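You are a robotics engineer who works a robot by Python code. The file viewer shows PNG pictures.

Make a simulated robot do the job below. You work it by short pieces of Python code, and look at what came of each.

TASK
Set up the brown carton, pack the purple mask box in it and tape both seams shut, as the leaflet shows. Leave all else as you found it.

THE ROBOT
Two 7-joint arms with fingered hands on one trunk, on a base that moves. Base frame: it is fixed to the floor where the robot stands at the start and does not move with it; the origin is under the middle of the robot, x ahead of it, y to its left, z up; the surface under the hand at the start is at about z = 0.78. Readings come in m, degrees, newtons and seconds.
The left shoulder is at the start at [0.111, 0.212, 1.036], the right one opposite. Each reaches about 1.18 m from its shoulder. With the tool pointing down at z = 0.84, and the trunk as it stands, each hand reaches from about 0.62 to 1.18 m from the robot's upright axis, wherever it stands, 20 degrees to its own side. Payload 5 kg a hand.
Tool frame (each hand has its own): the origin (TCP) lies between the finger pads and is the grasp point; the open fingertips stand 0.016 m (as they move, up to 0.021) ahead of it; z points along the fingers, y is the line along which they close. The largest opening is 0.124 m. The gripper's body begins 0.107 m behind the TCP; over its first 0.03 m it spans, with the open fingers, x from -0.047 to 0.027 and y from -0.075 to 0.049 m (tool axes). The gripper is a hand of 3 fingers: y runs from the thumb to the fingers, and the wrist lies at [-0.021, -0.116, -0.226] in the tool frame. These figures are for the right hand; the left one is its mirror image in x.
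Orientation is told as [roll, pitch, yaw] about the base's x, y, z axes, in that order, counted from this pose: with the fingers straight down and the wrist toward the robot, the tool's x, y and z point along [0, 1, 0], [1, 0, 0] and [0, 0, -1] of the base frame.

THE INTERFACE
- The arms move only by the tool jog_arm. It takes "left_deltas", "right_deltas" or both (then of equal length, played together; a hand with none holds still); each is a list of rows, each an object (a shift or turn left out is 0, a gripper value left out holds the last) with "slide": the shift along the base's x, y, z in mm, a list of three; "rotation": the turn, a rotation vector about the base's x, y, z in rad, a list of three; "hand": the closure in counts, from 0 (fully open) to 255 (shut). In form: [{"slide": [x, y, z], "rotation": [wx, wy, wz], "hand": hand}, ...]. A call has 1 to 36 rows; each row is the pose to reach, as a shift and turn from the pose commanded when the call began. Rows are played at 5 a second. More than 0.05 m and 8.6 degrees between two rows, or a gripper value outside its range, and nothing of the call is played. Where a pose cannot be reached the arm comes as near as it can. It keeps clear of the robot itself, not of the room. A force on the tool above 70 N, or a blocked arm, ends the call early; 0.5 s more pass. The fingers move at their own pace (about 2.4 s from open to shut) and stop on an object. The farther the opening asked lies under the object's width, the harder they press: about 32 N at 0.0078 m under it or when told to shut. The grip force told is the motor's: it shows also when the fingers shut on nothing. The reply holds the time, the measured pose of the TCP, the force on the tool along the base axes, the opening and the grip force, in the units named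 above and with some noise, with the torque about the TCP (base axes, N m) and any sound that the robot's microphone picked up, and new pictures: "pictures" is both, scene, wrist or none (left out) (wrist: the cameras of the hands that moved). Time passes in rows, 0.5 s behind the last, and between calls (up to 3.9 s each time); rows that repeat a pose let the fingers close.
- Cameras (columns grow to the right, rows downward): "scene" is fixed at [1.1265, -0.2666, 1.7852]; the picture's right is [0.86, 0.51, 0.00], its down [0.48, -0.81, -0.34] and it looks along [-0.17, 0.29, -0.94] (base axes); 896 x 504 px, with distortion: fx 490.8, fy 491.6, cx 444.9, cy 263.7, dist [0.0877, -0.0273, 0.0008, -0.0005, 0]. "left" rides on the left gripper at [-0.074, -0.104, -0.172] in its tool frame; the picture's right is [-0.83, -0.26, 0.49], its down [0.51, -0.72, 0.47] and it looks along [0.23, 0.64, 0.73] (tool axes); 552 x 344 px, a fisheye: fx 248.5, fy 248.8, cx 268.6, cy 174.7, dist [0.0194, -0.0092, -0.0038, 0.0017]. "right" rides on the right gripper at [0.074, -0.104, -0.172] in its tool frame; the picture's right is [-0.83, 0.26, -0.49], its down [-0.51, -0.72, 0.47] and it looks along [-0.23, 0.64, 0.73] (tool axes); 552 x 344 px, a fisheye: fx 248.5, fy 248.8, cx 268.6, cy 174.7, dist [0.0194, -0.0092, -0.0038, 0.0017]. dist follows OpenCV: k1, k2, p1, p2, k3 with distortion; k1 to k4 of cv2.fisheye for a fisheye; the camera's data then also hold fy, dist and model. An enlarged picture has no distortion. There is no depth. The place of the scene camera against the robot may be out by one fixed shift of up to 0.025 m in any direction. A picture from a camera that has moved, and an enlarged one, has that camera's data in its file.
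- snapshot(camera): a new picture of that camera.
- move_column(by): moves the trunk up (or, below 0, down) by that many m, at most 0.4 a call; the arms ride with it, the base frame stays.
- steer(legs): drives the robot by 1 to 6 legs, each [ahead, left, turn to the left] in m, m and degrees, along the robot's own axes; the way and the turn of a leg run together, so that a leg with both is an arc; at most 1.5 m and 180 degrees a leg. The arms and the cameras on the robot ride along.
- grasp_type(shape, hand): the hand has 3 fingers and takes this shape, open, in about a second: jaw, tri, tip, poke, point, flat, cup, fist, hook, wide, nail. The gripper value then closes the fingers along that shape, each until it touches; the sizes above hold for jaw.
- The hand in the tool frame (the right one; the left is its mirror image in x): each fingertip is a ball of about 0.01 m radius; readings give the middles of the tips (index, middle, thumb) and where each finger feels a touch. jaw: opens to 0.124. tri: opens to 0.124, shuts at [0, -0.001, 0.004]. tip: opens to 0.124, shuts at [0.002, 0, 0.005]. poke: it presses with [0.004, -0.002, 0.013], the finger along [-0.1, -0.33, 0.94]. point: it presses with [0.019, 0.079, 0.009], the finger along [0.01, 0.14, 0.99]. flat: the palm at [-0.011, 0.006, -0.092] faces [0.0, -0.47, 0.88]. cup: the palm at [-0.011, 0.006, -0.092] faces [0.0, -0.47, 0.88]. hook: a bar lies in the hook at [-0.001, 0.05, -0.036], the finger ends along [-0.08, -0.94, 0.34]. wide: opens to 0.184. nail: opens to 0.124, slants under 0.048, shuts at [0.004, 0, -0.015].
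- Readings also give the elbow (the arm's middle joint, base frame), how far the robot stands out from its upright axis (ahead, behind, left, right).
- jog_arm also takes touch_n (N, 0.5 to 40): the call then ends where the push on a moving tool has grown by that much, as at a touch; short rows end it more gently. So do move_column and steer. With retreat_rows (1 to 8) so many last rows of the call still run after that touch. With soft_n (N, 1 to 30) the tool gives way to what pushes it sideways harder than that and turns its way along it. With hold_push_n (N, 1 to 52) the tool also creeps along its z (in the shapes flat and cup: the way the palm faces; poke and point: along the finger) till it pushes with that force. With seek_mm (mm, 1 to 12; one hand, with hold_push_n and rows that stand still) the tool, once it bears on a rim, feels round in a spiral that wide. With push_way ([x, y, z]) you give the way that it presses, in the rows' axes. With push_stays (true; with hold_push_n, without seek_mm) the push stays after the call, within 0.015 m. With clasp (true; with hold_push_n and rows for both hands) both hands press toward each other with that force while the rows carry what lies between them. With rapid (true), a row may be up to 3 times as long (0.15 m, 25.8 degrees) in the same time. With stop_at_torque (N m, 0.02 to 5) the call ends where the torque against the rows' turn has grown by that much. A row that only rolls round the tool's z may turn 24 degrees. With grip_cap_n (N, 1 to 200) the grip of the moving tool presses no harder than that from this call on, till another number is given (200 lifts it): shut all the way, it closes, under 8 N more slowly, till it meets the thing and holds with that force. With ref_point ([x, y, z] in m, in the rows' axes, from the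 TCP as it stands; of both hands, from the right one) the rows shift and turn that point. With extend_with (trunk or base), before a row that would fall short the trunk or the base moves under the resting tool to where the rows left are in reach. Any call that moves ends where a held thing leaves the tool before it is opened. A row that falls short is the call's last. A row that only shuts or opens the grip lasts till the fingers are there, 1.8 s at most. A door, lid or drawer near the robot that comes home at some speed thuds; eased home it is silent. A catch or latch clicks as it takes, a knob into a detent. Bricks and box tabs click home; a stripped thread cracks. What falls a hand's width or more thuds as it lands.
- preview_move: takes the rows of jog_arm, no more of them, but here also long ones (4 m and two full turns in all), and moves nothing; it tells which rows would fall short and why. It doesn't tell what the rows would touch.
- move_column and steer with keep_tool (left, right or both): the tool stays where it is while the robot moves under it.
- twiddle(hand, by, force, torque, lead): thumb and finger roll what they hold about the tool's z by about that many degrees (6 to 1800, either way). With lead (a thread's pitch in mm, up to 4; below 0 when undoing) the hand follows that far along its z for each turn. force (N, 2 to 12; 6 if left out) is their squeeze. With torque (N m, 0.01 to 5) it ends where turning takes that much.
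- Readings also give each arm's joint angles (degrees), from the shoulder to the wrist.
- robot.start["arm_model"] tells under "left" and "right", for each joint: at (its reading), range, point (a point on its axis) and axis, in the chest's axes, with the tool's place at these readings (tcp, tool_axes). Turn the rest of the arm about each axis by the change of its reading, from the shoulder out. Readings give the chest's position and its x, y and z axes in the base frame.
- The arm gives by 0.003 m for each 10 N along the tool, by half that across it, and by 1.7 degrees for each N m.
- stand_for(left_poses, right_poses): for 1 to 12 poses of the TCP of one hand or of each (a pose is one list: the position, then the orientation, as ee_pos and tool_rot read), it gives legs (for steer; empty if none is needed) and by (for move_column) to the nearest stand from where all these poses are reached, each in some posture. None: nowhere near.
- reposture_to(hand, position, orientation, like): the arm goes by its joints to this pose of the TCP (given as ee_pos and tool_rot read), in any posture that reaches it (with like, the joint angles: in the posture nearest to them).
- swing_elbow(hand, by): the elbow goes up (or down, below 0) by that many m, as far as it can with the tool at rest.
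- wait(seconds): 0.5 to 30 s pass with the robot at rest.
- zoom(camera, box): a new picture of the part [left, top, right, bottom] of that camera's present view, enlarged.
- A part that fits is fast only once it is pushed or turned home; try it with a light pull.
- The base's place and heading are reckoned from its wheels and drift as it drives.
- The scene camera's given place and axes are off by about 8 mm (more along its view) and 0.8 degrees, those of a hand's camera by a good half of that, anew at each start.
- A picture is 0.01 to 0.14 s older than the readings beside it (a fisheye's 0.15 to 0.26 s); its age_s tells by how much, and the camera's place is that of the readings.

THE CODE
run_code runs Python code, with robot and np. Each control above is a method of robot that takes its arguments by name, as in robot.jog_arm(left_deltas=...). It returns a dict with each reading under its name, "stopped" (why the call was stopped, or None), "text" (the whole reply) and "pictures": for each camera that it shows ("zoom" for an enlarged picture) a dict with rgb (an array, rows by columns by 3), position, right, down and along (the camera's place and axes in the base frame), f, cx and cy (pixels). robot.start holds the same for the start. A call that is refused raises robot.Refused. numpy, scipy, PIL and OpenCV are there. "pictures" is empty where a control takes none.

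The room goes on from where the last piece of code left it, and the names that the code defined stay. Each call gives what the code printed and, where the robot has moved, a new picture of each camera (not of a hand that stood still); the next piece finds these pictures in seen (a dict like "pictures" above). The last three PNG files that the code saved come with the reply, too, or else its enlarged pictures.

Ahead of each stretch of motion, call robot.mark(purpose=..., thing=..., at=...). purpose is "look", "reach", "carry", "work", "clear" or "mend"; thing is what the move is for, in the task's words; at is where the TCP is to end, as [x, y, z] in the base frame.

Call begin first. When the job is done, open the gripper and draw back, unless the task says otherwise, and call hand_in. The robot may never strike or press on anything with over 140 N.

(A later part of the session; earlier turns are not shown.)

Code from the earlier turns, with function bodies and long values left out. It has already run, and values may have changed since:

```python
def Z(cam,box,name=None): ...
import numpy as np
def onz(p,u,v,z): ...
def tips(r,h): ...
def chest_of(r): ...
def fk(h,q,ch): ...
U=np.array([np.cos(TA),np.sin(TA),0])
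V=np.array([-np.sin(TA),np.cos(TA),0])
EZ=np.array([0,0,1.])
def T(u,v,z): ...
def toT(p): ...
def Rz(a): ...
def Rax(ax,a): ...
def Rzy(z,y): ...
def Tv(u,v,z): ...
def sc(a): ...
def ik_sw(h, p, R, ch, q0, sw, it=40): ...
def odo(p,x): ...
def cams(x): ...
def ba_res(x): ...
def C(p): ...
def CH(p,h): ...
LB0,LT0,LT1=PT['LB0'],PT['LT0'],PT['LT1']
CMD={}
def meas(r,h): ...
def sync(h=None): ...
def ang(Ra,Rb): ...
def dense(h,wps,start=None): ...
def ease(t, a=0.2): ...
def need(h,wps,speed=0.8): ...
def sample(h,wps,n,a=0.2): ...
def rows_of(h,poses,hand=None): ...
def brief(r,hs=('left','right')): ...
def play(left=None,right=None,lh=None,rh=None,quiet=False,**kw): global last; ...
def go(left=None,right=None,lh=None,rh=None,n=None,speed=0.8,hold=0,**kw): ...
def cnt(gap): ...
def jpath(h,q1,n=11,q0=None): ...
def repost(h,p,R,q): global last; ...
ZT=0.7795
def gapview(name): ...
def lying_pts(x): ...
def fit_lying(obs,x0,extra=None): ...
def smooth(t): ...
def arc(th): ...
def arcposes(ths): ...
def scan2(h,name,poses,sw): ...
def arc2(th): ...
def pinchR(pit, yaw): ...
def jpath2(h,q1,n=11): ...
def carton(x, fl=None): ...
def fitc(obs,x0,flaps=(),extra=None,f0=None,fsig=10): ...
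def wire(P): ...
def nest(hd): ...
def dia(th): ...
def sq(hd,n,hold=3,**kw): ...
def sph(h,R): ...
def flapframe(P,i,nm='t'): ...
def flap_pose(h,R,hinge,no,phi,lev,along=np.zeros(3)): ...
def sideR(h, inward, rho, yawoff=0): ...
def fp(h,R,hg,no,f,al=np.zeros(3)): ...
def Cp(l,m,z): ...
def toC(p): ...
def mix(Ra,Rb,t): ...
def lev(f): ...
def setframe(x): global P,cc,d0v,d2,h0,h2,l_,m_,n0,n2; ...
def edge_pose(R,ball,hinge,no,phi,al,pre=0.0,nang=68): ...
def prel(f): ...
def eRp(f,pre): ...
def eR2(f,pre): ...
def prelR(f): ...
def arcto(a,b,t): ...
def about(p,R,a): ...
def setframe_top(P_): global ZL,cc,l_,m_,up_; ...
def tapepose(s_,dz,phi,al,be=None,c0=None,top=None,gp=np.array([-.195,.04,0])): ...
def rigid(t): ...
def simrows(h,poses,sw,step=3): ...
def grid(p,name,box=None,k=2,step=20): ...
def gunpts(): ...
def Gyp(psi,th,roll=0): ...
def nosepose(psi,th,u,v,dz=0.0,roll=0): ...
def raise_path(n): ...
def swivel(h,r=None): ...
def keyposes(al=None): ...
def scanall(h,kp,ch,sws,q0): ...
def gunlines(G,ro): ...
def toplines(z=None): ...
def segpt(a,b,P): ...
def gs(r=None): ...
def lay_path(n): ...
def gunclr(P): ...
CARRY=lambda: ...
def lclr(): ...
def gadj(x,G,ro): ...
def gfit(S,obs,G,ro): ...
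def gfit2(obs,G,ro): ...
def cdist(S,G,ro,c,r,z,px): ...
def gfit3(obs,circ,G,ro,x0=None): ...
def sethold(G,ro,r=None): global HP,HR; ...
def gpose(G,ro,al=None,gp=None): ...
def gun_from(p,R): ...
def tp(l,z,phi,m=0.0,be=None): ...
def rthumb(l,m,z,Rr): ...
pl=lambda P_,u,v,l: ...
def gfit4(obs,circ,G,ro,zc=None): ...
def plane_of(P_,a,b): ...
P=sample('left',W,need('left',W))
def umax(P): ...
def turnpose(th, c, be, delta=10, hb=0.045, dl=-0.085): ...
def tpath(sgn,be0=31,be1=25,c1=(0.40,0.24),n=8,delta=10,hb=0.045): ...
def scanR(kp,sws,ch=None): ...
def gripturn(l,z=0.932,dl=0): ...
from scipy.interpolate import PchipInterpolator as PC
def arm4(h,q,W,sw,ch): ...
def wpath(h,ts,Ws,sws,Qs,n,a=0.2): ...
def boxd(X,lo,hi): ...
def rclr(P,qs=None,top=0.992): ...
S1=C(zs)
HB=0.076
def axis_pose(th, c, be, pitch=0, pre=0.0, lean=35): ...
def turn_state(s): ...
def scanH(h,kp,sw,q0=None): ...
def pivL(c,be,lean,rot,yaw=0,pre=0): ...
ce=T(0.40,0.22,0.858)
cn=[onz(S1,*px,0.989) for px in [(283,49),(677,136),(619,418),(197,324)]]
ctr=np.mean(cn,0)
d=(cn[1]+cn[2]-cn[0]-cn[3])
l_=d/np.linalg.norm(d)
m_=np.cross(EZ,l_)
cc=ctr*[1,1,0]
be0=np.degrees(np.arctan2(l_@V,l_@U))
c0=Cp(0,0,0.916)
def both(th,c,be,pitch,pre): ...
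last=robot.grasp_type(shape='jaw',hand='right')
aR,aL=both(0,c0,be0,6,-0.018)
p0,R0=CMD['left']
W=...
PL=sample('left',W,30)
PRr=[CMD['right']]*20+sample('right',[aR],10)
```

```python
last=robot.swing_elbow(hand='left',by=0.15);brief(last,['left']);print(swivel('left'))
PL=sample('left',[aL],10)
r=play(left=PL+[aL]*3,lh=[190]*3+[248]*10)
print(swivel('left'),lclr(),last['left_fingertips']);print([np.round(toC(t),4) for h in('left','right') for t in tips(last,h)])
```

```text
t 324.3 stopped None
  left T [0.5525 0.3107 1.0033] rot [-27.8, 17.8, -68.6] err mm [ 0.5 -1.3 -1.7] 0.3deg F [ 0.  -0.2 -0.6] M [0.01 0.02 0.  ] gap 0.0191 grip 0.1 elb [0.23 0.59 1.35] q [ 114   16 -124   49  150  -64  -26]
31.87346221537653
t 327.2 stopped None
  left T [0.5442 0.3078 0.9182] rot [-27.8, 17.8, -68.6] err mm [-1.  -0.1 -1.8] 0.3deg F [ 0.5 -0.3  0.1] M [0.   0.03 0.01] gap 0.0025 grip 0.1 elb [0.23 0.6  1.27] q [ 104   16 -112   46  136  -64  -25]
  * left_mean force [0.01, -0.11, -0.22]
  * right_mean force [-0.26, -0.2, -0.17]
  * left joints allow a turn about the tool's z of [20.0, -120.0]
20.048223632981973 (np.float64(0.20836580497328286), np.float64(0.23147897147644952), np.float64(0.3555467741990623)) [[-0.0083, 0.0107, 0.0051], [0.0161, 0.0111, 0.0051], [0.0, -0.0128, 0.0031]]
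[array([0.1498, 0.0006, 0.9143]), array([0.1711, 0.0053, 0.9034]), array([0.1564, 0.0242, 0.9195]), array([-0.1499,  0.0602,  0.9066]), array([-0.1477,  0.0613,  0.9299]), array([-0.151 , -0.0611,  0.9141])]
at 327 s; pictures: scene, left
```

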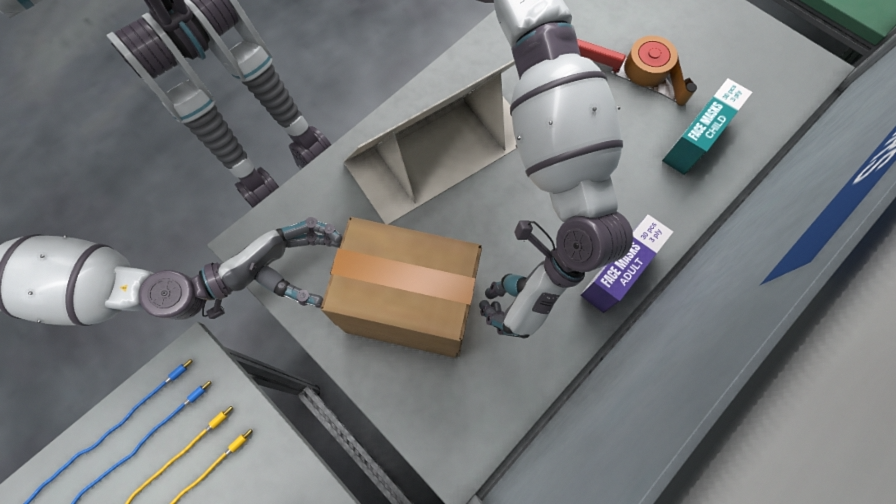

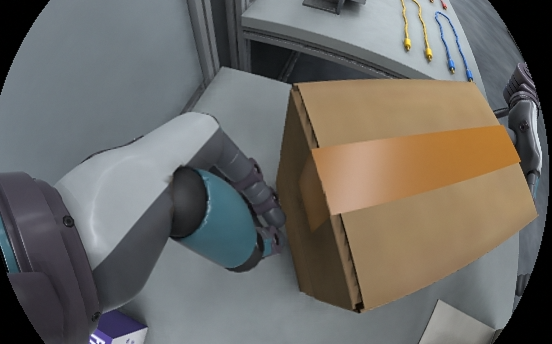

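```python
def fc(r=None):
    r=r or last;Cm=np.array([l_,m_,EZ]);f=lambda h:np.round(Cm@np.array(r.get(h+'_mean force',r[h+'_ft_force'])),1);print('FL',f('left'),'FR',f('right'))
robot.mark(purpose='reach',thing='brown carton (clasp its end walls)',at=[float(x) for x in both(0,c0,be0,6,0.005)[0][0]])
Q=[both(0,c0,be0,6,x) for x in(-0.014,-0.008,-0.003,0.001,0.004,0.005,0.005,0.005)]
r=play(left=[q[1] for q in Q],right=[q[0] for q in Q]);fc();print([np.round(toC(t),4) for h in('left','right') for t in tips(last,h)])
```

```text
t 329.3 stopped None
  left T [0.5312 0.3012 0.919 ] rot [-26.9, 17.8, -67.7] err mm [ 5.6  5.4 -1. ] 1.3deg F [14.5  8.  -2.2] M [ 0.1  -0.21  0.18] gap 0.0042 grip 0.1 elb [0.23 0.61 1.28] q [ 105   18 -112   52  134  -60  -21]
  right T [0.2961 0.1446 0.9147] rot [-84.2, 0.1, 107.6] err mm [-5.2 -1.5  0. ] 0.5deg F [-14.8  -8.9   0.7] M [ 0.21 -0.16  0.17] gap 0.1026 grip 3.7 elb [-0.19 -0.32  1.06] q [ 25  58 -36 113 -34  31  -7]
  * left_mean force [14.98, 4.41, -1.9]
  * left_touch [[-0.0136, 0.0121, 0.016], None, None]
  * right_mean force [-14.82, -3.68, 1.53]
  * right_touch [None, [-0.0216, 0.0646, 0.0156], [-0.0081, -0.0619, 0.015]]
  * left joints allow a turn about the tool's z of [30.0, -130.0]
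  * right joints allow a turn about the tool's z of [150.0, -30.0]
FL [15.6 -0.2 -1.9] FR [-15.2   0.9   1.5]
[array([0.1354, 0.0018, 0.915 ]), array([0.1557, 0.0064, 0.9048]), array([0.1417, 0.0254, 0.9203]), array([-0.1337,  0.0547,  0.9059]), array([-0.1321,  0.0648,  0.9299]), array([-0.1325, -0.0539,  0.9143])]
at 329 s; pictures: scene, right, left
```

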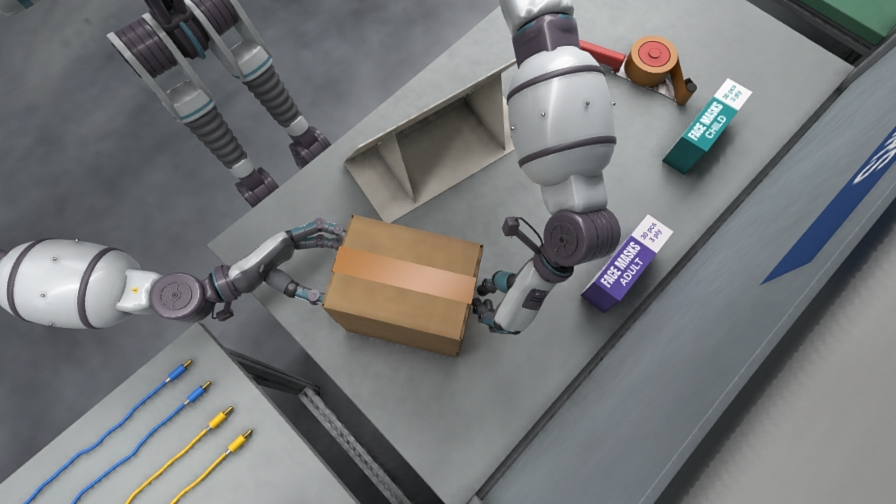

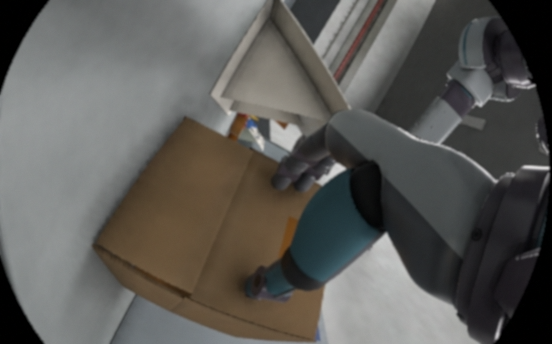

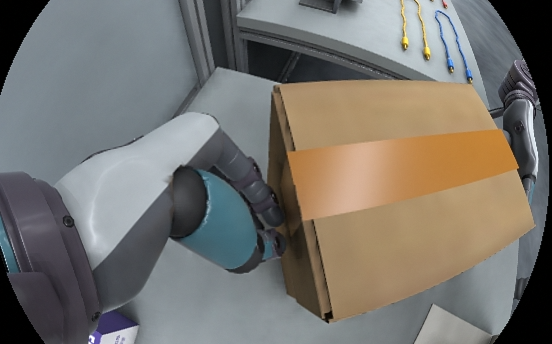

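```python
PRE=0.0025
robot.mark(purpose='carry',thing='brown carton (turn it upright)',at=[float(x) for x in both(180,T(0.40,0.22,0.856),30,16,PRE)[0][0]])
Q=[both(0,c0+0.05*s*EZ,be0,6,0.005-(0.005-PRE)*min(1,2*s+0.3)) for s in ease(np.arange(1,6)/5,0.3)]
r=play(left=[q[1] for q in Q],right=[q[0] for q in Q]);fc()
def turn2(s):
    th=180*float(ease(np.clip((s-0.0)/0.86,0,1),0.17))
    z=float(PC([0,.12,.33,.58,.82,1],[0.966,0.99,1.02,1.01,0.935,0.872])(s))
    c=(c0*(1-smooth(s))+T(0.40,0.22,0)*smooth(s))*[1,1,0]+np.sin(np.pi*s)**2*(0.025*l_-0.02*m_)+z*EZ
    return th,c,be0+(30-be0)*s,6*(1-smooth(th/50))+16*smooth((th-115)/65)
ST=[turn2(s) for s in np.arange(1,37)/36];Q2=[both(*x,PRE) for x in ST]
box=np.array([[a,b,c] for a in(-.124,.124) for b in(-.092,.092) for c in(HB,-.137)])
for (th,c,be,_),q in list(zip(ST,Q2))[::3]:
    b=Tv(np.cos(np.radians(be)),np.sin(np.radians(be)),0);B=Rax(b,th)@np.array([b,np.cross(EZ,b),EZ]).T;X=c+box@B.T
    W_=q[0][0]+q[0][1]@[-.021,-.116,-.226]
    print('%4.0f low %.3f leaf %.3f wrist'%(th,X[:,2].min()-ZT,min(segpt(LT0,LT1,X),segpt(LT0,LB0,X))),np.round(toT(W_),2),'cam z %.2f'%(q[0][0]+q[0][1]@[.074,-.104,-.172])[2])
print(max(ang(a[0][1],b[0][1]) for a,b in zip(Q2,Q2[1:])))
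print(robot.preview_move(left_deltas=rows_of('left',[q[1] for q in Q2]),right_deltas=rows_of('right',[q[0] for q in Q2]))['text'])
```

```text
t 330.8 stopped None
  left T [0.5314 0.3017 0.9691] rot [-26.9, 17.8, -68.0] err mm [ 3.7  4.6 -0.9] 1.2deg F [10.7  5.3 -2.2] M [ 0.08 -0.15  0.12] gap 0.0041 grip 0.1 elb [0.23 0.63 1.31] q [ 109   20 -112   55  135  -62  -19]
  right T [0.2964 0.1439 0.9636] rot [-84.1, 0.1, 108.0] err mm [-2.8 -1.  -1.1] 0.8deg F [-11.5  -5.8  -0.6] M [ 0.12 -0.11  0.25] gap 0.1007 grip 5.4 elb [-0.18 -0.33  1.08] q [ 27  62 -36 118 -34  29  -3]
  * left_touch [[-0.0138, 0.0113, 0.0158], None, None]
  * right_touch [None, [-0.0202, 0.0632, 0.0154], [-0.0084, -0.0664, 0.0139]]
  * left joints allow a turn about the tool's z of [40.0, -130.0]
  * right joints allow a turn about the tool's z of [140.0, -30.0]
FL [11.9 -1.1 -2.2] FR [-12.9   1.1  -0.6]
   1 low 0.054 leaf 0.107 wrist [ 0.17 -0.07  1.01] cam z 0.91
  11 low 0.057 leaf 0.128 wrist [ 0.17 -0.07  1.01] cam z 0.91
  31 low 0.060 leaf 0.100 wrist [ 0.17 -0.07  0.97] cam z 0.89
  52 low 0.080 leaf 0.059 wrist [ 0.17 -0.05  0.94] cam z 0.89
  73 low 0.112 leaf 0.061 wrist [ 0.15 -0.02  0.92] cam z 0.90
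  94 low 0.142 leaf 0.112 wrist [0.14 0.02 0.9 ] cam z 0.92
 115 low 0.119 leaf 0.075 wrist [0.11 0.06 0.9 ] cam z 0.95
 136 low 0.108 leaf 0.050 wrist [0.08 0.09 0.93] cam z 1.00
 157 low 0.097 leaf 0.069 wrist [0.06 0.11 0.97] cam z 1.04
 174 low 0.086 leaf 0.094 wrist [0.05 0.13 0.98] cam z 1.06
 180 low 0.066 leaf 0.096 wrist [0.04 0.14 0.97] cam z 1.04
 180 low 0.037 leaf 0.093 wrist [0.03 0.14 0.94] cam z 1.01
7.466772953465
every row is in reach
left fingertips at the last pose, as now bent (base frame): [[1.054, -0.042, 0.871], [1.073, -0.032, 0.86], [1.055, -0.018, 0.876]]
right fingertips at the last pose, as now bent (base frame): [[0.822, -0.166, 0.881], [0.817, -0.175, 0.859], [0.788, -0.056, 0.874]]
at 331 s; pictures: scene, right, left
```

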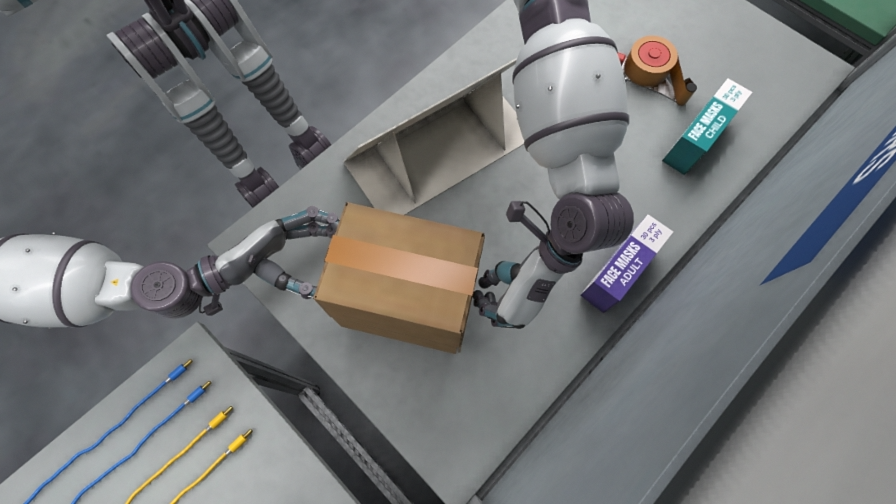

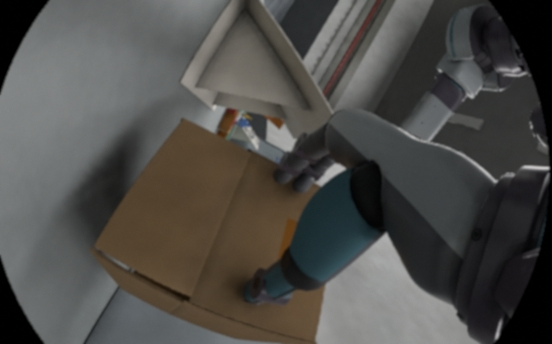

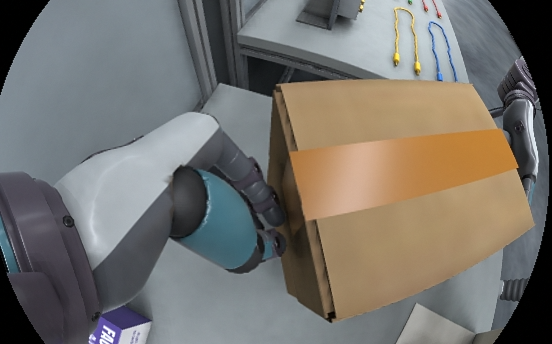

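```python
print(last['right_fingertips'])
r=play(left=[q[1] for q in Q2],right=[q[0] for q in Q2]);fc();print(last['right_fingertips'],lclr())
zs=Z('scene',[300,170,540,400],'z1.png')
```

```text
[[0.0084, 0.0561, 0.0051], [-0.0153, 0.0635, 0.0035], [0.0004, -0.0591, 0.0041]]
t 339.4 stopped None
  left T [0.518  0.3011 0.8753] rot [-27.3, 17.8, -69.8] err mm [ 2.9  2.1 -0.7] 0.8deg F [ 6.5  2.  -1.4] M [ 0.05 -0.06  0.09] gap 0.0048 grip 0.0 elb [0.23 0.61 1.26] q [ 102   18 -112   52  133  -60  -24]
  right T [0.2817 0.1511 0.8757] rot [74.0, 0.0, -74.0] err mm [-1.1 -0.7  0.9] 0.3deg F [-6.8 -1.2  0.4] M [0.01 0.01 0.23] gap 0.1022 grip 0.8 elb [-0.36 -0.06  0.88] q [ -1  19 -22 125 131  42 -40]
  * left_touch [[-0.0144, 0.0108, 0.013], None, None]
  * right_touch [[0.0131, 0.0673, 0.0147], None, [0.0026, -0.0718, 0.0131]]
  * left joints allow a turn about the tool's z of [30.0, -130.0]
  * right joints allow a turn about the tool's z of [40.0, -210.0]
FL [ 6.6 -1.7 -1.4] FR [-6.4  2.5  0.4]
[[0.0079, 0.06, 0.0051], [-0.0163, 0.0605, 0.005], [-0.0028, -0.0628, 0.0028]] (np.float64(0.18063197004048648), np.float64(0.2139738123409089), np.float64(0.3396612319483557))
at 339 s; pictures: scene, right, left, z1.png
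```

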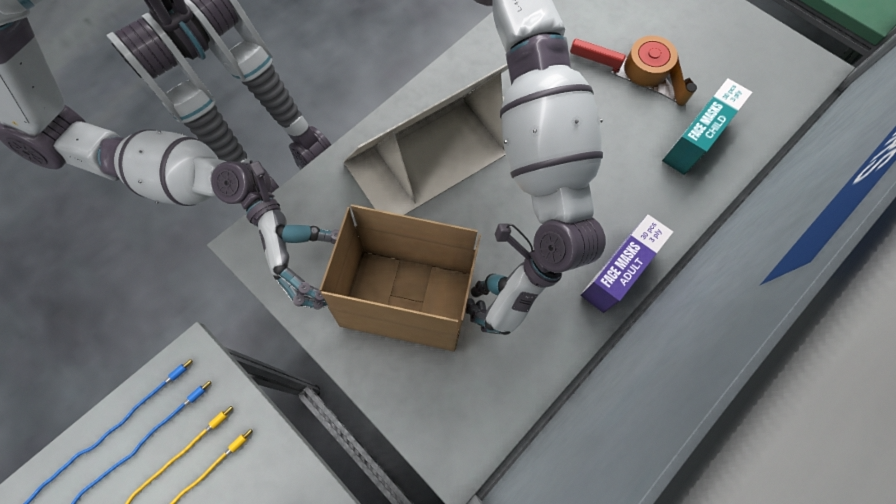

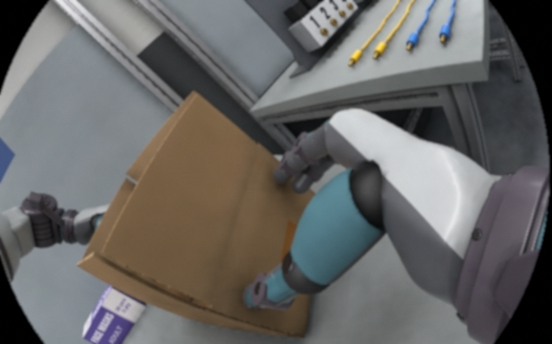

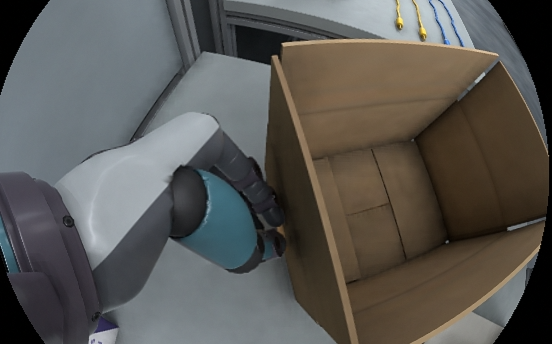

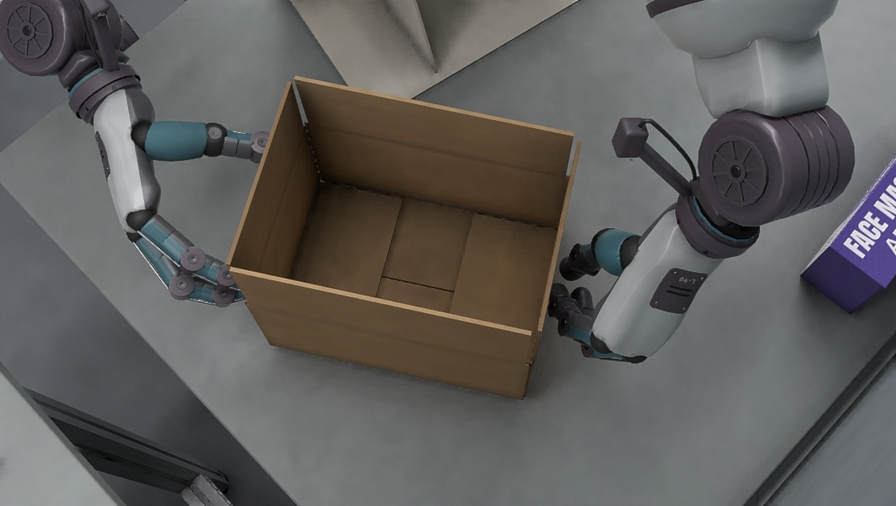

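```python
cE=T(0.40,0.22,0)
Q=[both(180,cE+z*EZ,30,16,PRE) for z in(0.868,0.863,0.859,0.856,0.854,0.854,0.854)]
r=play(left=[q[1] for q in Q],right=[q[0] for q in Q]);fc()
zs=Z('scene',[300,170,540,400],'z1.png')
```

```text
t 340.9 stopped None
  left T [0.5185 0.3026 0.859 ] rot [-27.2, 17.5, -69.8] err mm [3.5 3.5 1. ] 0.9deg F [9.1 5.6 4.4] M [-0.02 -0.08  0.09] gap 0.0035 grip 0.0 elb [0.22 0.6  1.25] q [ 100   17 -112   49  134  -59  -26]
  right T [0.281  0.149  0.8577] rot [74.3, -0.1, -73.8] err mm [-1.8 -2.8  0.9] 0.6deg F [-8.5 -4.8  2.4] M [ 0.09 -0.06  0.18] gap 0.1022 grip 0.6 elb [-0.36 -0.06  0.88] q [ -2  18 -22 122 128  40 -37]
  * left_mean force [10.45, 3.18, 4.02]
  * left_touch [[-0.0133, 0.0098, 0.016], None, None]
  * right_mean force [-8.92, -2.54, 3.29]
  * right_touch [[0.0137, 0.0672, 0.0142], None, [0.0059, -0.0716, 0.013]]
  * left joints allow a turn about the tool's z of [30.0, -130.0]
  * right joints allow a turn about the tool's z of [40.0, -210.0]
FL [10.9 -0.1  4. ] FR [-9.3  0.2  3.3]
at 341 s; pictures: scene, right, left, z1.png
```

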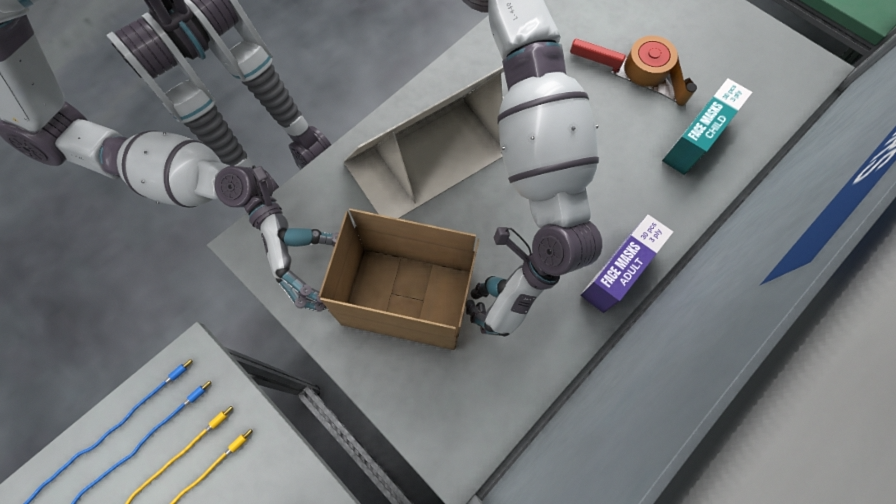

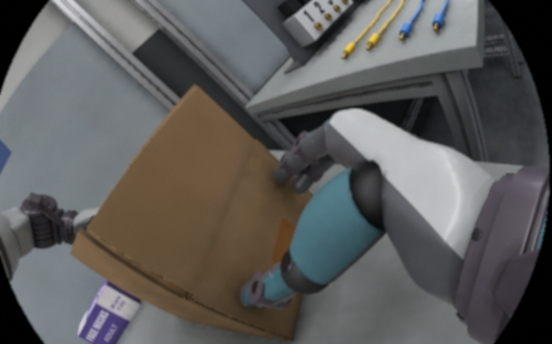

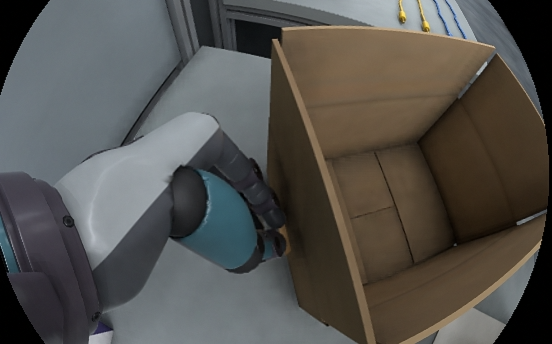

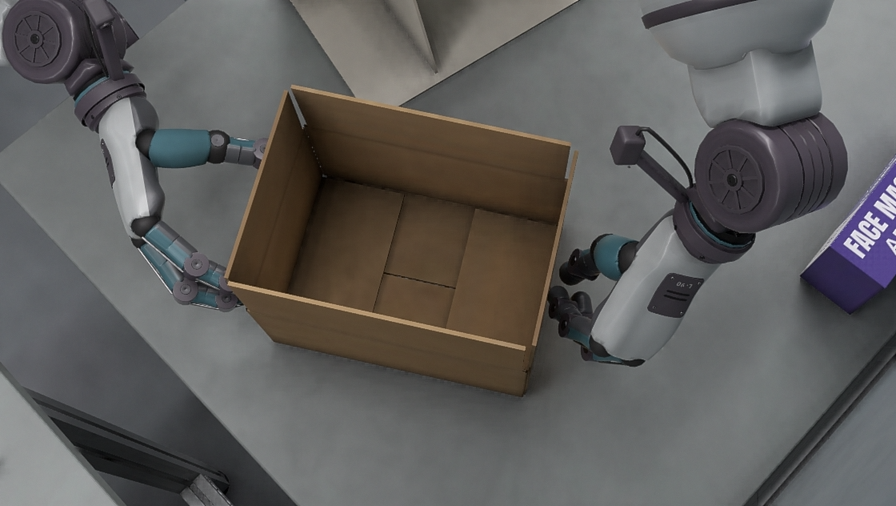

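```python
import linecache
ks=sorted([k for k in linecache.cache if k.startswith('code')],key=lambda k:int(k[4:]));print(len(ks),ks[0],ks[-1])
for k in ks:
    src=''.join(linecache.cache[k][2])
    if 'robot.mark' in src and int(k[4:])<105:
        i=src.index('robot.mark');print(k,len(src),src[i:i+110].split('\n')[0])
```

```text
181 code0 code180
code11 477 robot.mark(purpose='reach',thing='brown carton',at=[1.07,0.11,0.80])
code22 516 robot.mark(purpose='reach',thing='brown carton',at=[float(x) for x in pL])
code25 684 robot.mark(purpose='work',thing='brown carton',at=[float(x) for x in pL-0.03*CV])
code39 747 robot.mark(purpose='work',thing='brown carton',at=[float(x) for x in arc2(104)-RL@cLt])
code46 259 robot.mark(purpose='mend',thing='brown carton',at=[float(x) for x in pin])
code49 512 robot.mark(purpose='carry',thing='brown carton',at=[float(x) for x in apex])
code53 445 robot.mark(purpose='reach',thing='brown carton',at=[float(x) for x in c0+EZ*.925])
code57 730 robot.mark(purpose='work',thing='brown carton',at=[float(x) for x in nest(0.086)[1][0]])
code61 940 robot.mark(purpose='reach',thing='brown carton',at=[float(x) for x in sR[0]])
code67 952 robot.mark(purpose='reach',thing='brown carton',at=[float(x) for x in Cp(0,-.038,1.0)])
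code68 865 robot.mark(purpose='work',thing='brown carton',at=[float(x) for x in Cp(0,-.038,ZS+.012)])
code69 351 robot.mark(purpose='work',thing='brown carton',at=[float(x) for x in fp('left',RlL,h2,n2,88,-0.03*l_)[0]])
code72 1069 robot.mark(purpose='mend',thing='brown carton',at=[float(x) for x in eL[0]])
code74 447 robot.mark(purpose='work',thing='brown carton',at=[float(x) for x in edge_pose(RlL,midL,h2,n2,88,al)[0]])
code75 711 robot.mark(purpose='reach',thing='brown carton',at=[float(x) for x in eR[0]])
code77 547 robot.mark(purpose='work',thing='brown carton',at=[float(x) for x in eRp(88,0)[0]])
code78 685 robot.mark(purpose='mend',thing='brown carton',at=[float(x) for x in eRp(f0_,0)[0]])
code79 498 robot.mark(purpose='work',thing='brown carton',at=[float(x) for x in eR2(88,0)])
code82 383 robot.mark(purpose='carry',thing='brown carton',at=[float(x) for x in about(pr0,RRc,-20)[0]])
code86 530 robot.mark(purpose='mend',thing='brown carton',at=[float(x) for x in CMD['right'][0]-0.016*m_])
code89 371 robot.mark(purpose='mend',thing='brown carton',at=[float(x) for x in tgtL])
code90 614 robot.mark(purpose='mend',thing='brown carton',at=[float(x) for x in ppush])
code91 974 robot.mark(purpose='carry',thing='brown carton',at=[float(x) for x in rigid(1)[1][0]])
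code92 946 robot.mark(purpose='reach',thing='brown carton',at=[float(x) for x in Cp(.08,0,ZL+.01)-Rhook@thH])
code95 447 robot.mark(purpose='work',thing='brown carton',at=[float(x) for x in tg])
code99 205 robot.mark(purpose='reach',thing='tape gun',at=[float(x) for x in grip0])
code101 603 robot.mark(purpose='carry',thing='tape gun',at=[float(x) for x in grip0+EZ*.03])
at 341 s; pictures: none, as the robot has not moved
```

```python
S1=C(zs)
obs=[(S1,'f0ta',226,281),(S1,'f0tb',524,349),(S1,'f2tb',292,87),(S1,'f2ta',570,144),(S1,'f3ta',287,93),(S1,'f3tb',228,276),(S1,'f1ta',533,345),(S1,'f1tb',576,153),(S1,'w0ba',275,342),(S1,'w0bb',524,395)]
xc,P_=fitc(obs,[.40,.22,.8445,30,0,0,90],flaps=('0t','1t','2t','3t'),fsig=4,extra=lambda x,P:[(x[2]-.8445)/.001,x[4]/.5,x[5]/.5])
ZC=0.8445;setframe([xc[0],xc[1],ZC,xc[3]]);h3,d3,n3=flapframe(P,3);h1,d1_,n1=flapframe(P,1)
pbc=T(0.680,0.5835,0.877);hb_=np.degrees(np.arctan2(0.189,-0.01275))-90;yb=Tv(np.cos(np.radians(hb_)),np.sin(np.radians(hb_)),0);print(hb_)
Rpk=Rzy(-EZ*np.cos(np.radians(4))-yb*np.sin(np.radians(4)),yb)
ppk=pbc-EZ*0.014
pl0,Rl0=CMD['left'];pr0,Rr0=CMD['right']
RsR=sideR('right',-n3,22,15);RsL=sideR('left',-n1,18,25)
sR=fp('right',RsR,h3,n3,-8)
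wl=[(pl0+0.022*l_+EZ*0.012,Rl0),(T(0.59,0.38,0.925),mix(Rl0,Rpk,.35)),(T(0.665,0.54,0.945),mix(Rl0,Rpk,.92)),(ppk+EZ*0.058,Rpk)]
wr=[(pr0-0.022*l_+EZ*0.008,Rr0),(Cp(-0.185,0,0.93),mix(Rr0,RsR,.5)),(sR[0]-0.03*l_,RsR)]
print(need('left',wl),need('right',wr));n=17;PL=sample('left',wl,n);PRr=sample('right',wr,n)
print(robot.preview_move(left_deltas=rows_of('left',PL),right_deltas=rows_of('right',PRr))['text']);simrows('left',PL+[(ppk,Rpk)],15,step=4);simrows('right',PRr,-45,step=4)
```

```text
fit [ 0.3978  0.2234  0.844  31.7274 -0.1642 -0.3994 89.6447] {'0t': np.float64(0.1), '1t': np.float64(-0.9), '2t': np.float64(0.8), '3t': np.float64(1.4)} rms 0.86
3.85934407389324
16 13
right hand would fall short: row 10, 11, 12, 13, 14, 15, 16, 17 (row 10: joint 4, 5 at its end (1 is at the shoulder); short by 0.004 m and 2.0 degrees; the last pose is in reach with the trunk moved by 0.05 m; with extend_with the robot looks for a place from which the rows are in reach)
left fingertips at the last pose, as now bent (base frame): [[1.298, 0.196, 0.914], [1.304, 0.219, 0.914], [1.279, 0.208, 0.917]]
right fingertips at the last pose, as now bent (base frame): [[0.788, -0.168, 0.976], [0.768, -0.18, 0.966], [0.714, -0.067, 0.975]]
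0 [  98   17 -107   48  130  -62  -25] tcp [0.52 0.3  0.86] wrist [0.59 0.41 1.08] elb [0.22 0.6  1.23] clr 0.16 0.35
4 [ 102   21 -107   51  123  -58  -14] tcp [0.57 0.35 0.91] wrist [0.6  0.46 1.14] elb [0.22 0.64 1.27] clr 0.20 0.36
8 [ 106   28 -107   59  105  -49    9] tcp [0.62 0.43 0.94] wrist [0.59 0.51 1.17] elb [0.2  0.69 1.29] clr 0.22 0.35
12 [ 107   33 -107   62   83  -46   33] tcp [0.66 0.53 0.94] wrist [0.57 0.56 1.18] elb [0.18 0.73 1.3 ] clr 0.22 0.34
16 [ 104   34 -106   58   76  -45   39] tcp [0.68 0.58 0.92] wrist [0.58 0.6  1.15] elb [0.18 0.74 1.28] clr 0.20 0.33
17 [  99   32 -105   54   74  -41   39] tcp [0.68 0.58 0.86] wrist [0.58 0.6  1.1 ] elb [0.18 0.72 1.25] clr 0.16 0.31
0 [ 14  39 -45 123 127  61 -17] tcp [0.28 0.15 0.86] wrist [0.03 0.14 0.9 ] elb [-0.25 -0.2   0.93] clr 0.21 0.19
4 [  8  41 -37 132 140  62 -36] tcp [0.25 0.13 0.89] wrist [0.01 0.11 0.96] elb [-0.29 -0.22  0.95] clr 0.25 0.20
8 [ 13  41 -32 141 162  77 -62] tcp [0.24 0.13 0.93] wrist [0.02 0.11 1.06] elb [-0.25 -0.22  0.95] clr 0.27 0.20
12 [ 26  40 -33 145 178  97 -78] tcp [0.23 0.13 0.96] wrist [0.05 0.12 1.14] elb [-0.17 -0.21  0.95] clr 0.26 0.19
16 [  35   38  -35  144 -175  109  -85] tcp [0.23 0.13 0.98] wrist [0.08 0.13 1.18] elb [-0.11 -0.2   0.96] clr 0.26 0.18
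at 341 s; pictures: scene
```

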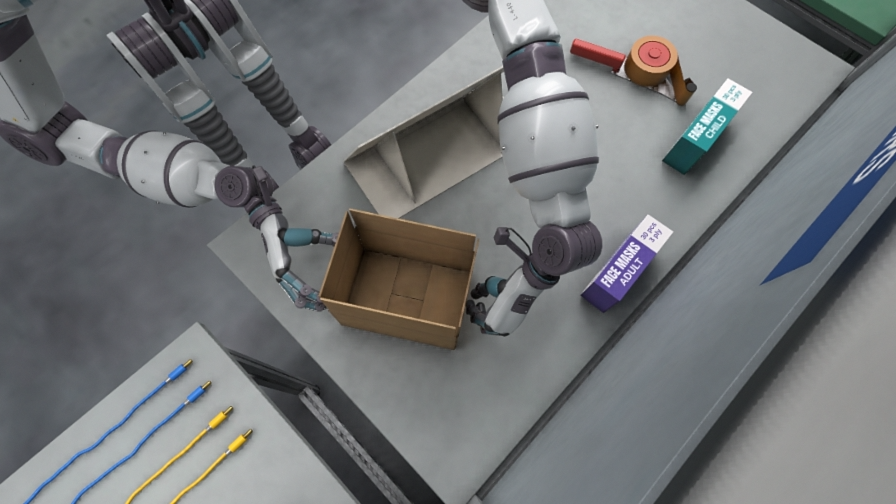

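```python
RsR=sideR('right',-n3,16,10);sR=fp('right',RsR,h3,n3,-8)
for sw in(-30,-10,10):
    print(sw);scanH('right',[('stand',(sR[0]-0.012*l_,RsR)),('45',fp('right',RsR,h3,n3,45)),('100',fp('right',RsR,h3,n3,100)),('up',(Cp(-.04,-.03,1.03),mix(RsR,sideR('right',m_,4),.5))),('hold',(Cp(0,-.038,.92),sideR('right',m_,4)))],sw,[50,60,-60,138,10,-85,90])
print(swivel('right'),last['right_joint angles'])
```

```text
-30
   stand [  56   43  -57  139   17 -117  114] elb [-0.   -0.23  1.05] wr [0.11 0.17 1.19] cam [0.2  0.24 1.16] clr 0.22 0.16
   45    [  62   37  -61  129   17 -113  114] elb [ 0.05 -0.19  1.05] wr [0.18 0.21 1.17] cam [0.26 0.28 1.15] clr 0.17 0.13
   100   [  61   36  -64  123   14 -109  114] elb [ 0.04 -0.18  1.03] wr [0.2  0.23 1.13] cam [0.28 0.29 1.1 ] clr 0.12 0.11
   up    [ 66  42 -50 123  33 -90  69] elb [ 0.04 -0.23  1.09] wr [0.25 0.14 1.24] cam [0.28 0.24 1.21] clr 0.27 0.21
   hold  [ 62  40 -50 107  50 -67  20] elb [ 0.03 -0.21  1.06] wr [0.34 0.1  1.14] cam [0.3  0.19 1.1 ] clr 0.28 0.25
-10
   stand [  81   49  -83  139   30 -109  133] elb [ 0.06 -0.27  1.17] wr [0.11 0.17 1.19] cam [0.2  0.24 1.16] clr 0.22 0.16
   45    [  84   42  -85  129   31 -106  132] elb [ 0.1  -0.22  1.17] wr [0.18 0.21 1.17] cam [0.26 0.28 1.15] clr 0.17 0.13
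   100   [  82   40  -87  123   27 -102  132] elb [ 0.1  -0.21  1.15] wr [0.2  0.23 1.13] cam [0.28 0.29 1.1 ] clr 0.12 0.11
   up    [ 87  50 -76 123  40 -79  84] elb [ 0.07 -0.27  1.21] wr [0.25 0.14 1.24] cam [0.28 0.24 1.21] clr 0.27 0.21
   hold  [ 81  47 -76 107  56 -54  31] elb [ 0.07 -0.25  1.17] wr [0.34 0.1  1.14] cam [0.3  0.19 1.1 ] clr 0.28 0.25
10
   stand [ 108   47 -112  139   39  -98  149] elb [ 0.1  -0.25  1.31] wr [0.11 0.17 1.19] cam [0.2  0.24 1.16] clr 0.22 0.16
   45    [ 107   40 -110  129   41  -95  147] elb [ 0.14 -0.21  1.3 ] wr [0.18 0.21 1.17] cam [0.26 0.28 1.15] clr 0.17 0.13
   100   [ 103   37 -111  123   38  -92  147] elb [ 0.15 -0.19  1.27] wr [0.2  0.23 1.13] cam [0.28 0.29 1.1 ] clr 0.12 0.11
   up    [ 114   49 -107  123   45  -67   98] elb [ 0.09 -0.27  1.34] wr [0.25 0.14 1.24] cam [0.28 0.24 1.21] clr 0.27 0.21
   hold  [ 103   47 -106  107   58  -40   44] elb [ 0.1  -0.25  1.28] wr [0.34 0.1  1.14] cam [0.3  0.19 1.1 ] clr 0.28 0.25
-73.82846030739987 [-1.6, 18.4, -21.5, 122.4, 128.2, 39.7, -37.2]
at 341 s; pictures: none, as the robot has not moved
```

```python
def fwdR(pitch,lean=0):
    return Rax(l_,lean)@Rzy(l_*np.sin(np.radians(pitch))-EZ*np.cos(np.radians(pitch)),l_*np.cos(np.radians(pitch))+EZ*np.sin(np.radians(pitch)))
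def lev(f):return .071-.01*np.radians(max(f,0))
def nearf(f): R=fwdR(48-26*np.clip(f/90,0,1.1));return fp('right',R,h3,n3,f,-0.012*m_)
print([flap_pose('right',nearf(f)[1],h3,n3,f,lev(f))[1] for f in(0,20,45,70,100)])
sR=nearf(-8)
for sw in(-55,-35,-15):
    print(sw);scanH('right',[('stand',(sR[0]-0.015*l_,sR[1])),('45',nearf(45)),('100',nearf(100)),('hold',(Cp(0,-.038,.92),sideR('right',m_,4)))],sw,[20,40,-30,130,70,-30,0])
```

```text
[np.int64(1), np.int64(3), np.int64(3), np.int64(6), np.int64(6)]
-55
   stand [ -1  26   3 133  61 -30 -32] elb [-0.35 -0.13  0.9 ] wr [ 0.06 -0.03  1.03] cam [0.05 0.07 1.  ] clr 0.37 0.22
   45    [ 16  30 -10 128  38 -44  -5] elb [-0.22 -0.15  0.9 ] wr [0.15 0.02 1.07] cam [0.13 0.12 1.04] clr 0.30 0.22
   100   [ 26  30 -17 124  34 -62   1] elb [-0.15 -0.15  0.91] wr [0.2  0.05 1.09] cam [0.17 0.15 1.05] clr 0.27 0.22
   hold  [ 47  25 -27 107  40 -82   5] elb [-0.   -0.11  0.95] wr [0.34 0.1  1.14] cam [0.3  0.19 1.1 ] clr 0.27 0.25
-35
   stand [  0  43  -7 133  39 -15  -1] elb [-0.32 -0.25  0.98] wr [ 0.06 -0.03  1.03] cam [0.05 0.07 1.  ] clr 0.37 0.22
   45    [ 23  46 -24 128  26 -34  20] elb [-0.19 -0.26  0.99] wr [0.15 0.02 1.07] cam [0.13 0.12 1.04] clr 0.30 0.22
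   100   [ 35  45 -33 124  32 -51  19] elb [-0.11 -0.25  0.99] wr [0.2  0.05 1.09] cam [0.17 0.15 1.05] clr 0.27 0.22
   hold  [ 58  37 -45 107  48 -70  17] elb [ 0.03 -0.2   1.04] wr [0.34 0.1  1.14] cam [0.3  0.19 1.1 ] clr 0.28 0.25
-15
   stand [  7  60 -22 133 -33 -14  80] elb [-0.26 -0.33  1.07] wr [ 0.06 -0.03  1.03] cam [0.05 0.07 1.  ] clr 0.37 0.22
   45    [ 40  61 -48 128   4 -29  54] elb [-0.13 -0.33  1.09] wr [0.15 0.02 1.07] cam [0.13 0.12 1.04] clr 0.30 0.22
   100   [ 55  57 -59 124  26 -43  41] elb [-0.06 -0.31  1.1 ] wr [0.2  0.05 1.09] cam [0.17 0.15 1.05] clr 0.27 0.22
   hold  [ 75  46 -69 107  54 -57  29] elb [ 0.06 -0.25  1.14] wr [0.34 0.1  1.14] cam [0.3  0.19 1.1 ] clr 0.28 0.25
at 341 s; pictures: none, as the robot has not moved
```

```python
def nearf(f):
    R=fwdR(48-40*np.clip(f/100,0,1));return flap_pose('right',R,h3,n3,f,.071-.00004*max(f,0),-0.012*m_)[0],R
sR=nearf(-8);sR=(sR[0]-0.015*l_,sR[1])
q0=np.array(last['right_joint angles']);W0=fk('right',q0,chest_of(last))[2][5]
o=ik_sw('right',*sR,chest_of(last),np.array([0,26,3,133,61,-30,-32.]),-56,it=150);q1=o[0];W1=o[2];dq=q1[4:]-q0[4:]
PRt,qs=wpath('right',[0,.2,.6,1],[W0,W0-0.035*l_+[0,0,0.012],T(0.015,0.04,0.985),W1],[swivel('right'),-72,-64,-56],[q0[4:],q0[4:]+dq*.06,q0[4:]+dq*.55,q1[4:]],19,0.2)
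HP_R=np.array([[x,y,z] for x in(-.026,.02) for y,z in((.07,.012),(.085,-.04),(.05,-.11),(-.07,.012),(-.075,-.05),(-.075,-.11))]+[[.074,-.104,-.172],[.094,-.104,-.172]])
rclr(PRt[::2],qs[::2]);print(max(ang(a[1],b[1]) for a,b in zip([CMD['right']]+PRt,PRt)),PRt[0][0]-CMD['right'][0])
PL=sample('left',wl,19)
print(robot.preview_move(left_deltas=rows_of('left',PL),right_deltas=rows_of('right',PRt))['text'])
```

```text
0 [-0.14  0.    0.86] carton 0.000 table 0.050 nb 0.150 wristnb 0.276 [ -2  18 -21 123 128  40 -37]
1 [-0.15  0.01  0.86] carton 0.012 table 0.053 nb 0.147 wristnb 0.279 [ -4  19 -21 124 127  39 -37]
2 [-0.17  0.01  0.89] carton 0.025 table 0.072 nb 0.144 wristnb 0.279 [ -6  20 -19 127 124  35 -37]
3 [-0.17  0.    0.94] carton 0.022 table 0.117 nb 0.166 wristnb 0.268 [ -7  20 -16 129 116  27 -36]
4 [-0.17  0.01  1.01] carton 0.038 table 0.166 nb 0.223 wristnb 0.254 [ -7  20 -10 132 104  14 -35]
5 [-0.17  0.02  1.04] carton 0.055 table 0.185 nb 0.240 wristnb 0.243 [ -7  20  -5 134  92   1 -35]
6 [-0.17  0.02  1.03] carton 0.063 table 0.177 nb 0.230 wristnb 0.234 [ -6  21  -1 135  81 -10 -34]
7 [-0.17  0.01  1.01] carton 0.061 table 0.156 nb 0.210 wristnb 0.225 [ -4  22   1 134  72 -20 -33]
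8 [-0.17 -0.01  0.98] carton 0.030 table 0.134 nb 0.186 wristnb 0.218 [ -2  24   3 133  64 -28 -33]
9 [-0.18 -0.02  0.97] carton 0.017 table 0.126 nb 0.173 wristnb 0.216 [ -1  25   3 133  61 -31 -32]
9.53191437276988 [-0.0051 -0.0004  0.0007]
every row is in reach
left fingertips at the last pose, as now bent (base frame): [[1.298, 0.196, 0.914], [1.304, 0.219, 0.914], [1.279, 0.208, 0.917]]
right fingertips at the last pose, as now bent (base frame): [[0.808, -0.123, 1.007], [0.815, -0.147, 1.007], [0.73, -0.156, 0.917]]
at 341 s; pictures: scene
```

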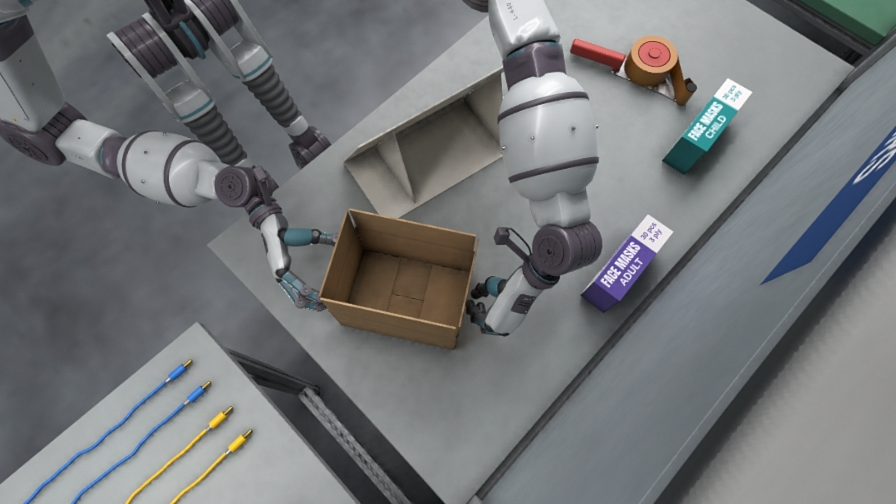

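```python
PRt,qs=wpath('right',[0,.2,.6,1],[W0,W0-0.035*l_+[0,0,0.012],T(0.015,0.04,0.985),W1],[swivel('right'),-72,-64,-56],[q0[4:],q0[4:]+dq*.06,q0[4:]+dq*.55,q1[4:]],22,0.18)
wl[0]=(pl0+0.028*l_+EZ*0.012,Rl0);PL=sample('left',wl,22,0.12)
print(max(ang(a[1],b[1]) for a,b in zip([CMD['right']]+PRt,PRt)))
robot.mark(purpose='reach',thing='purple mask box',at=[float(x) for x in ppk])
r=play(left=PL,right=PRt,lh=[None]*7+[cnt(0.088)]*15,rh=[None]*4+[248]*18);print(lclr(),swivel('left'),last['left_fingertips'],last['right_fingertips'])
zs=Z('scene',[560,195,700,325],'z1.png');zl=Z('left',[150,130,400,344],'z2.png')
```

```text
8.062332934147154
t 341.9 stopped stopped in row 3 (right hand): the held thing left the tool; the commanded pose is now the measured one
  left T [0.5218 0.3043 0.8614] rot [-27.4, 17.8, -70.1] err mm [0. 0. 0.] 0.0deg F [0.3 0.9 0.3] M [ 0.01  0.01 -0.01] gap 0.0039 grip 0.1 elb [0.23 0.6  1.24] q [ 100   16 -111   48  133  -61  -26]
  right T [0.277  0.1486 0.8579] rot [74.3, -0.1, -73.9] err mm [0. 0. 0.] 0.0deg F [ 0.2  0.1 -0.1] M [ 0.01  0.02 -0.01] gap 0.1027 grip 0.0 elb [-0.37 -0.06  0.88] q [ -2  19 -21 123 128  40 -37]
  * left joints allow a turn about the tool's z of [20.0, -120.0]
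  * right joints allow a turn about the tool's z of [40.0, -210.0]
  * stopped in row 3 (right hand) the held thing left the tool; the commanded pose is now the measured one
(np.float64(0.16879157088847432), np.float64(0.200030917280042), np.float64(0.34828761792750795)) 18.399176180133 [[-0.0099, 0.0114, 0.0057], [0.0148, 0.0112, 0.0052], [0.0, -0.0128, 0.0031]] [[0.0078, 0.0603, 0.0053], [-0.0163, 0.0605, 0.005], [0.0002, -0.0619, 0.004]]
at 342 s; pictures: scene, right, left, z1.png, z2.png
```

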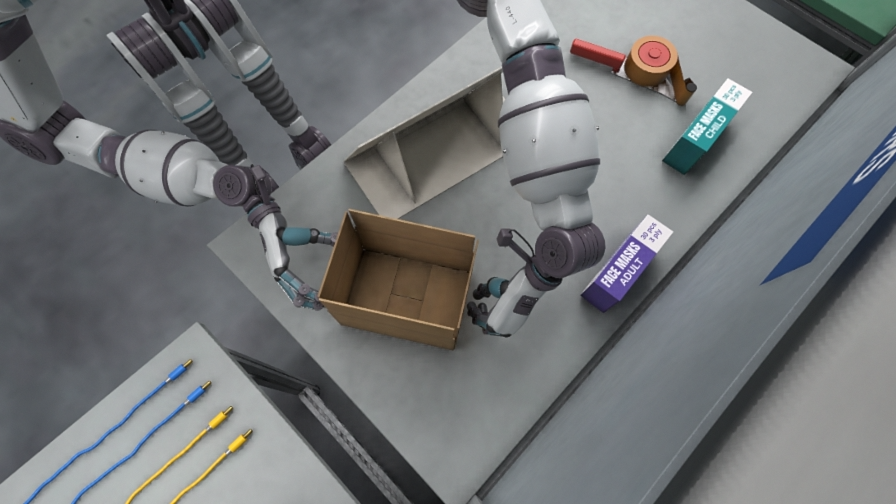

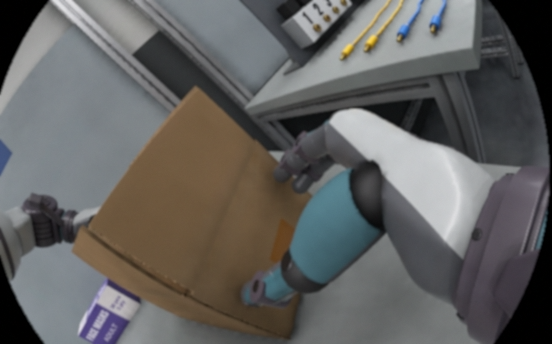

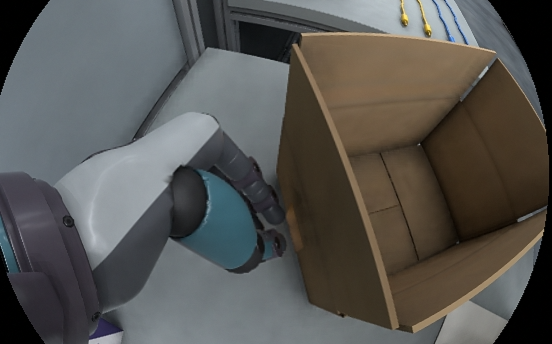

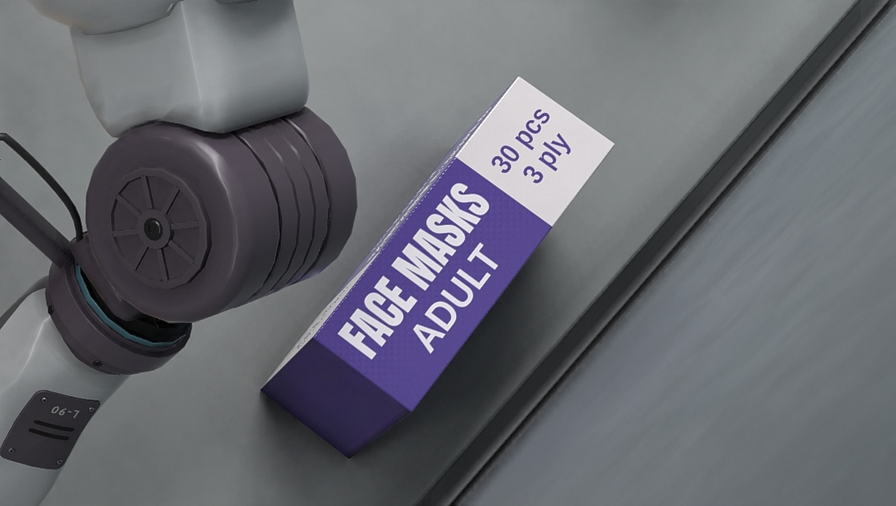

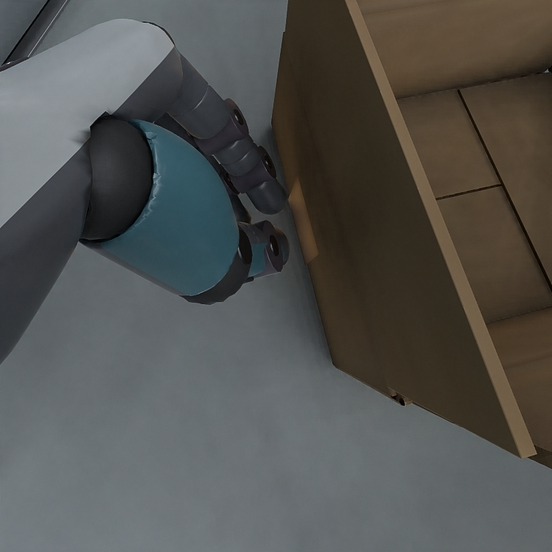

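```python
sync()
r=play(left=PL[2:],right=PRt[2:],lh=[None]*5+[cnt(0.088)]*15,rh=[None]*2+[248]*18);print(lclr(),swivel('left'),last['left_fingertips'],last['right_fingertips'])
zs=Z('scene',[560,195,700,325],'z1.png');zl=Z('left',[120,90,420,344],'z2.png')
```

```text
t 346.4 stopped None
  left T [0.6825 0.5831 0.9212] rot [-0.2, 3.8, -10.6] err mm [ 2.5 -0.4  0.2] 0.3deg F [-0.1 -0.1  0.4] M [-0.01 -0.01  0.01] gap 0.087 grip 0.1 elb [0.19 0.72 1.32] q [ 111   32 -121   58   86  -38   41]
  right T [0.2589 0.1147 0.9663] rot [0.3, -48.3, 17.3] err mm [-0.7  0.7  0.9] 0.4deg F [0.4 0.  0.3] M [ 0.01  0.01 -0.03] gap 0.003 grip 0.0 elb [-0.23 -0.36  1.12] q [ 16  68 -35 133 128  21 -77]
  * left joints allow a turn about the tool's z of [50.0, -80.0]
  * right joints allow a turn about the tool's z of [150.0, -280.0]
(np.float64(0.22056878421936618), np.float64(0.2944200295407454), np.float64(0.3304309285123634)) 27.9342572546391 [[-0.0093, 0.0545, 0.0053], [0.0165, 0.0528, 0.005], [-0.0002, -0.0548, 0.0046]] [[0.0078, 0.0111, 0.0049], [-0.0158, 0.011, 0.0057], [-0.0003, -0.0129, 0.0043]]
at 346 s; pictures: scene, right, left, z1.png, z2.png
```

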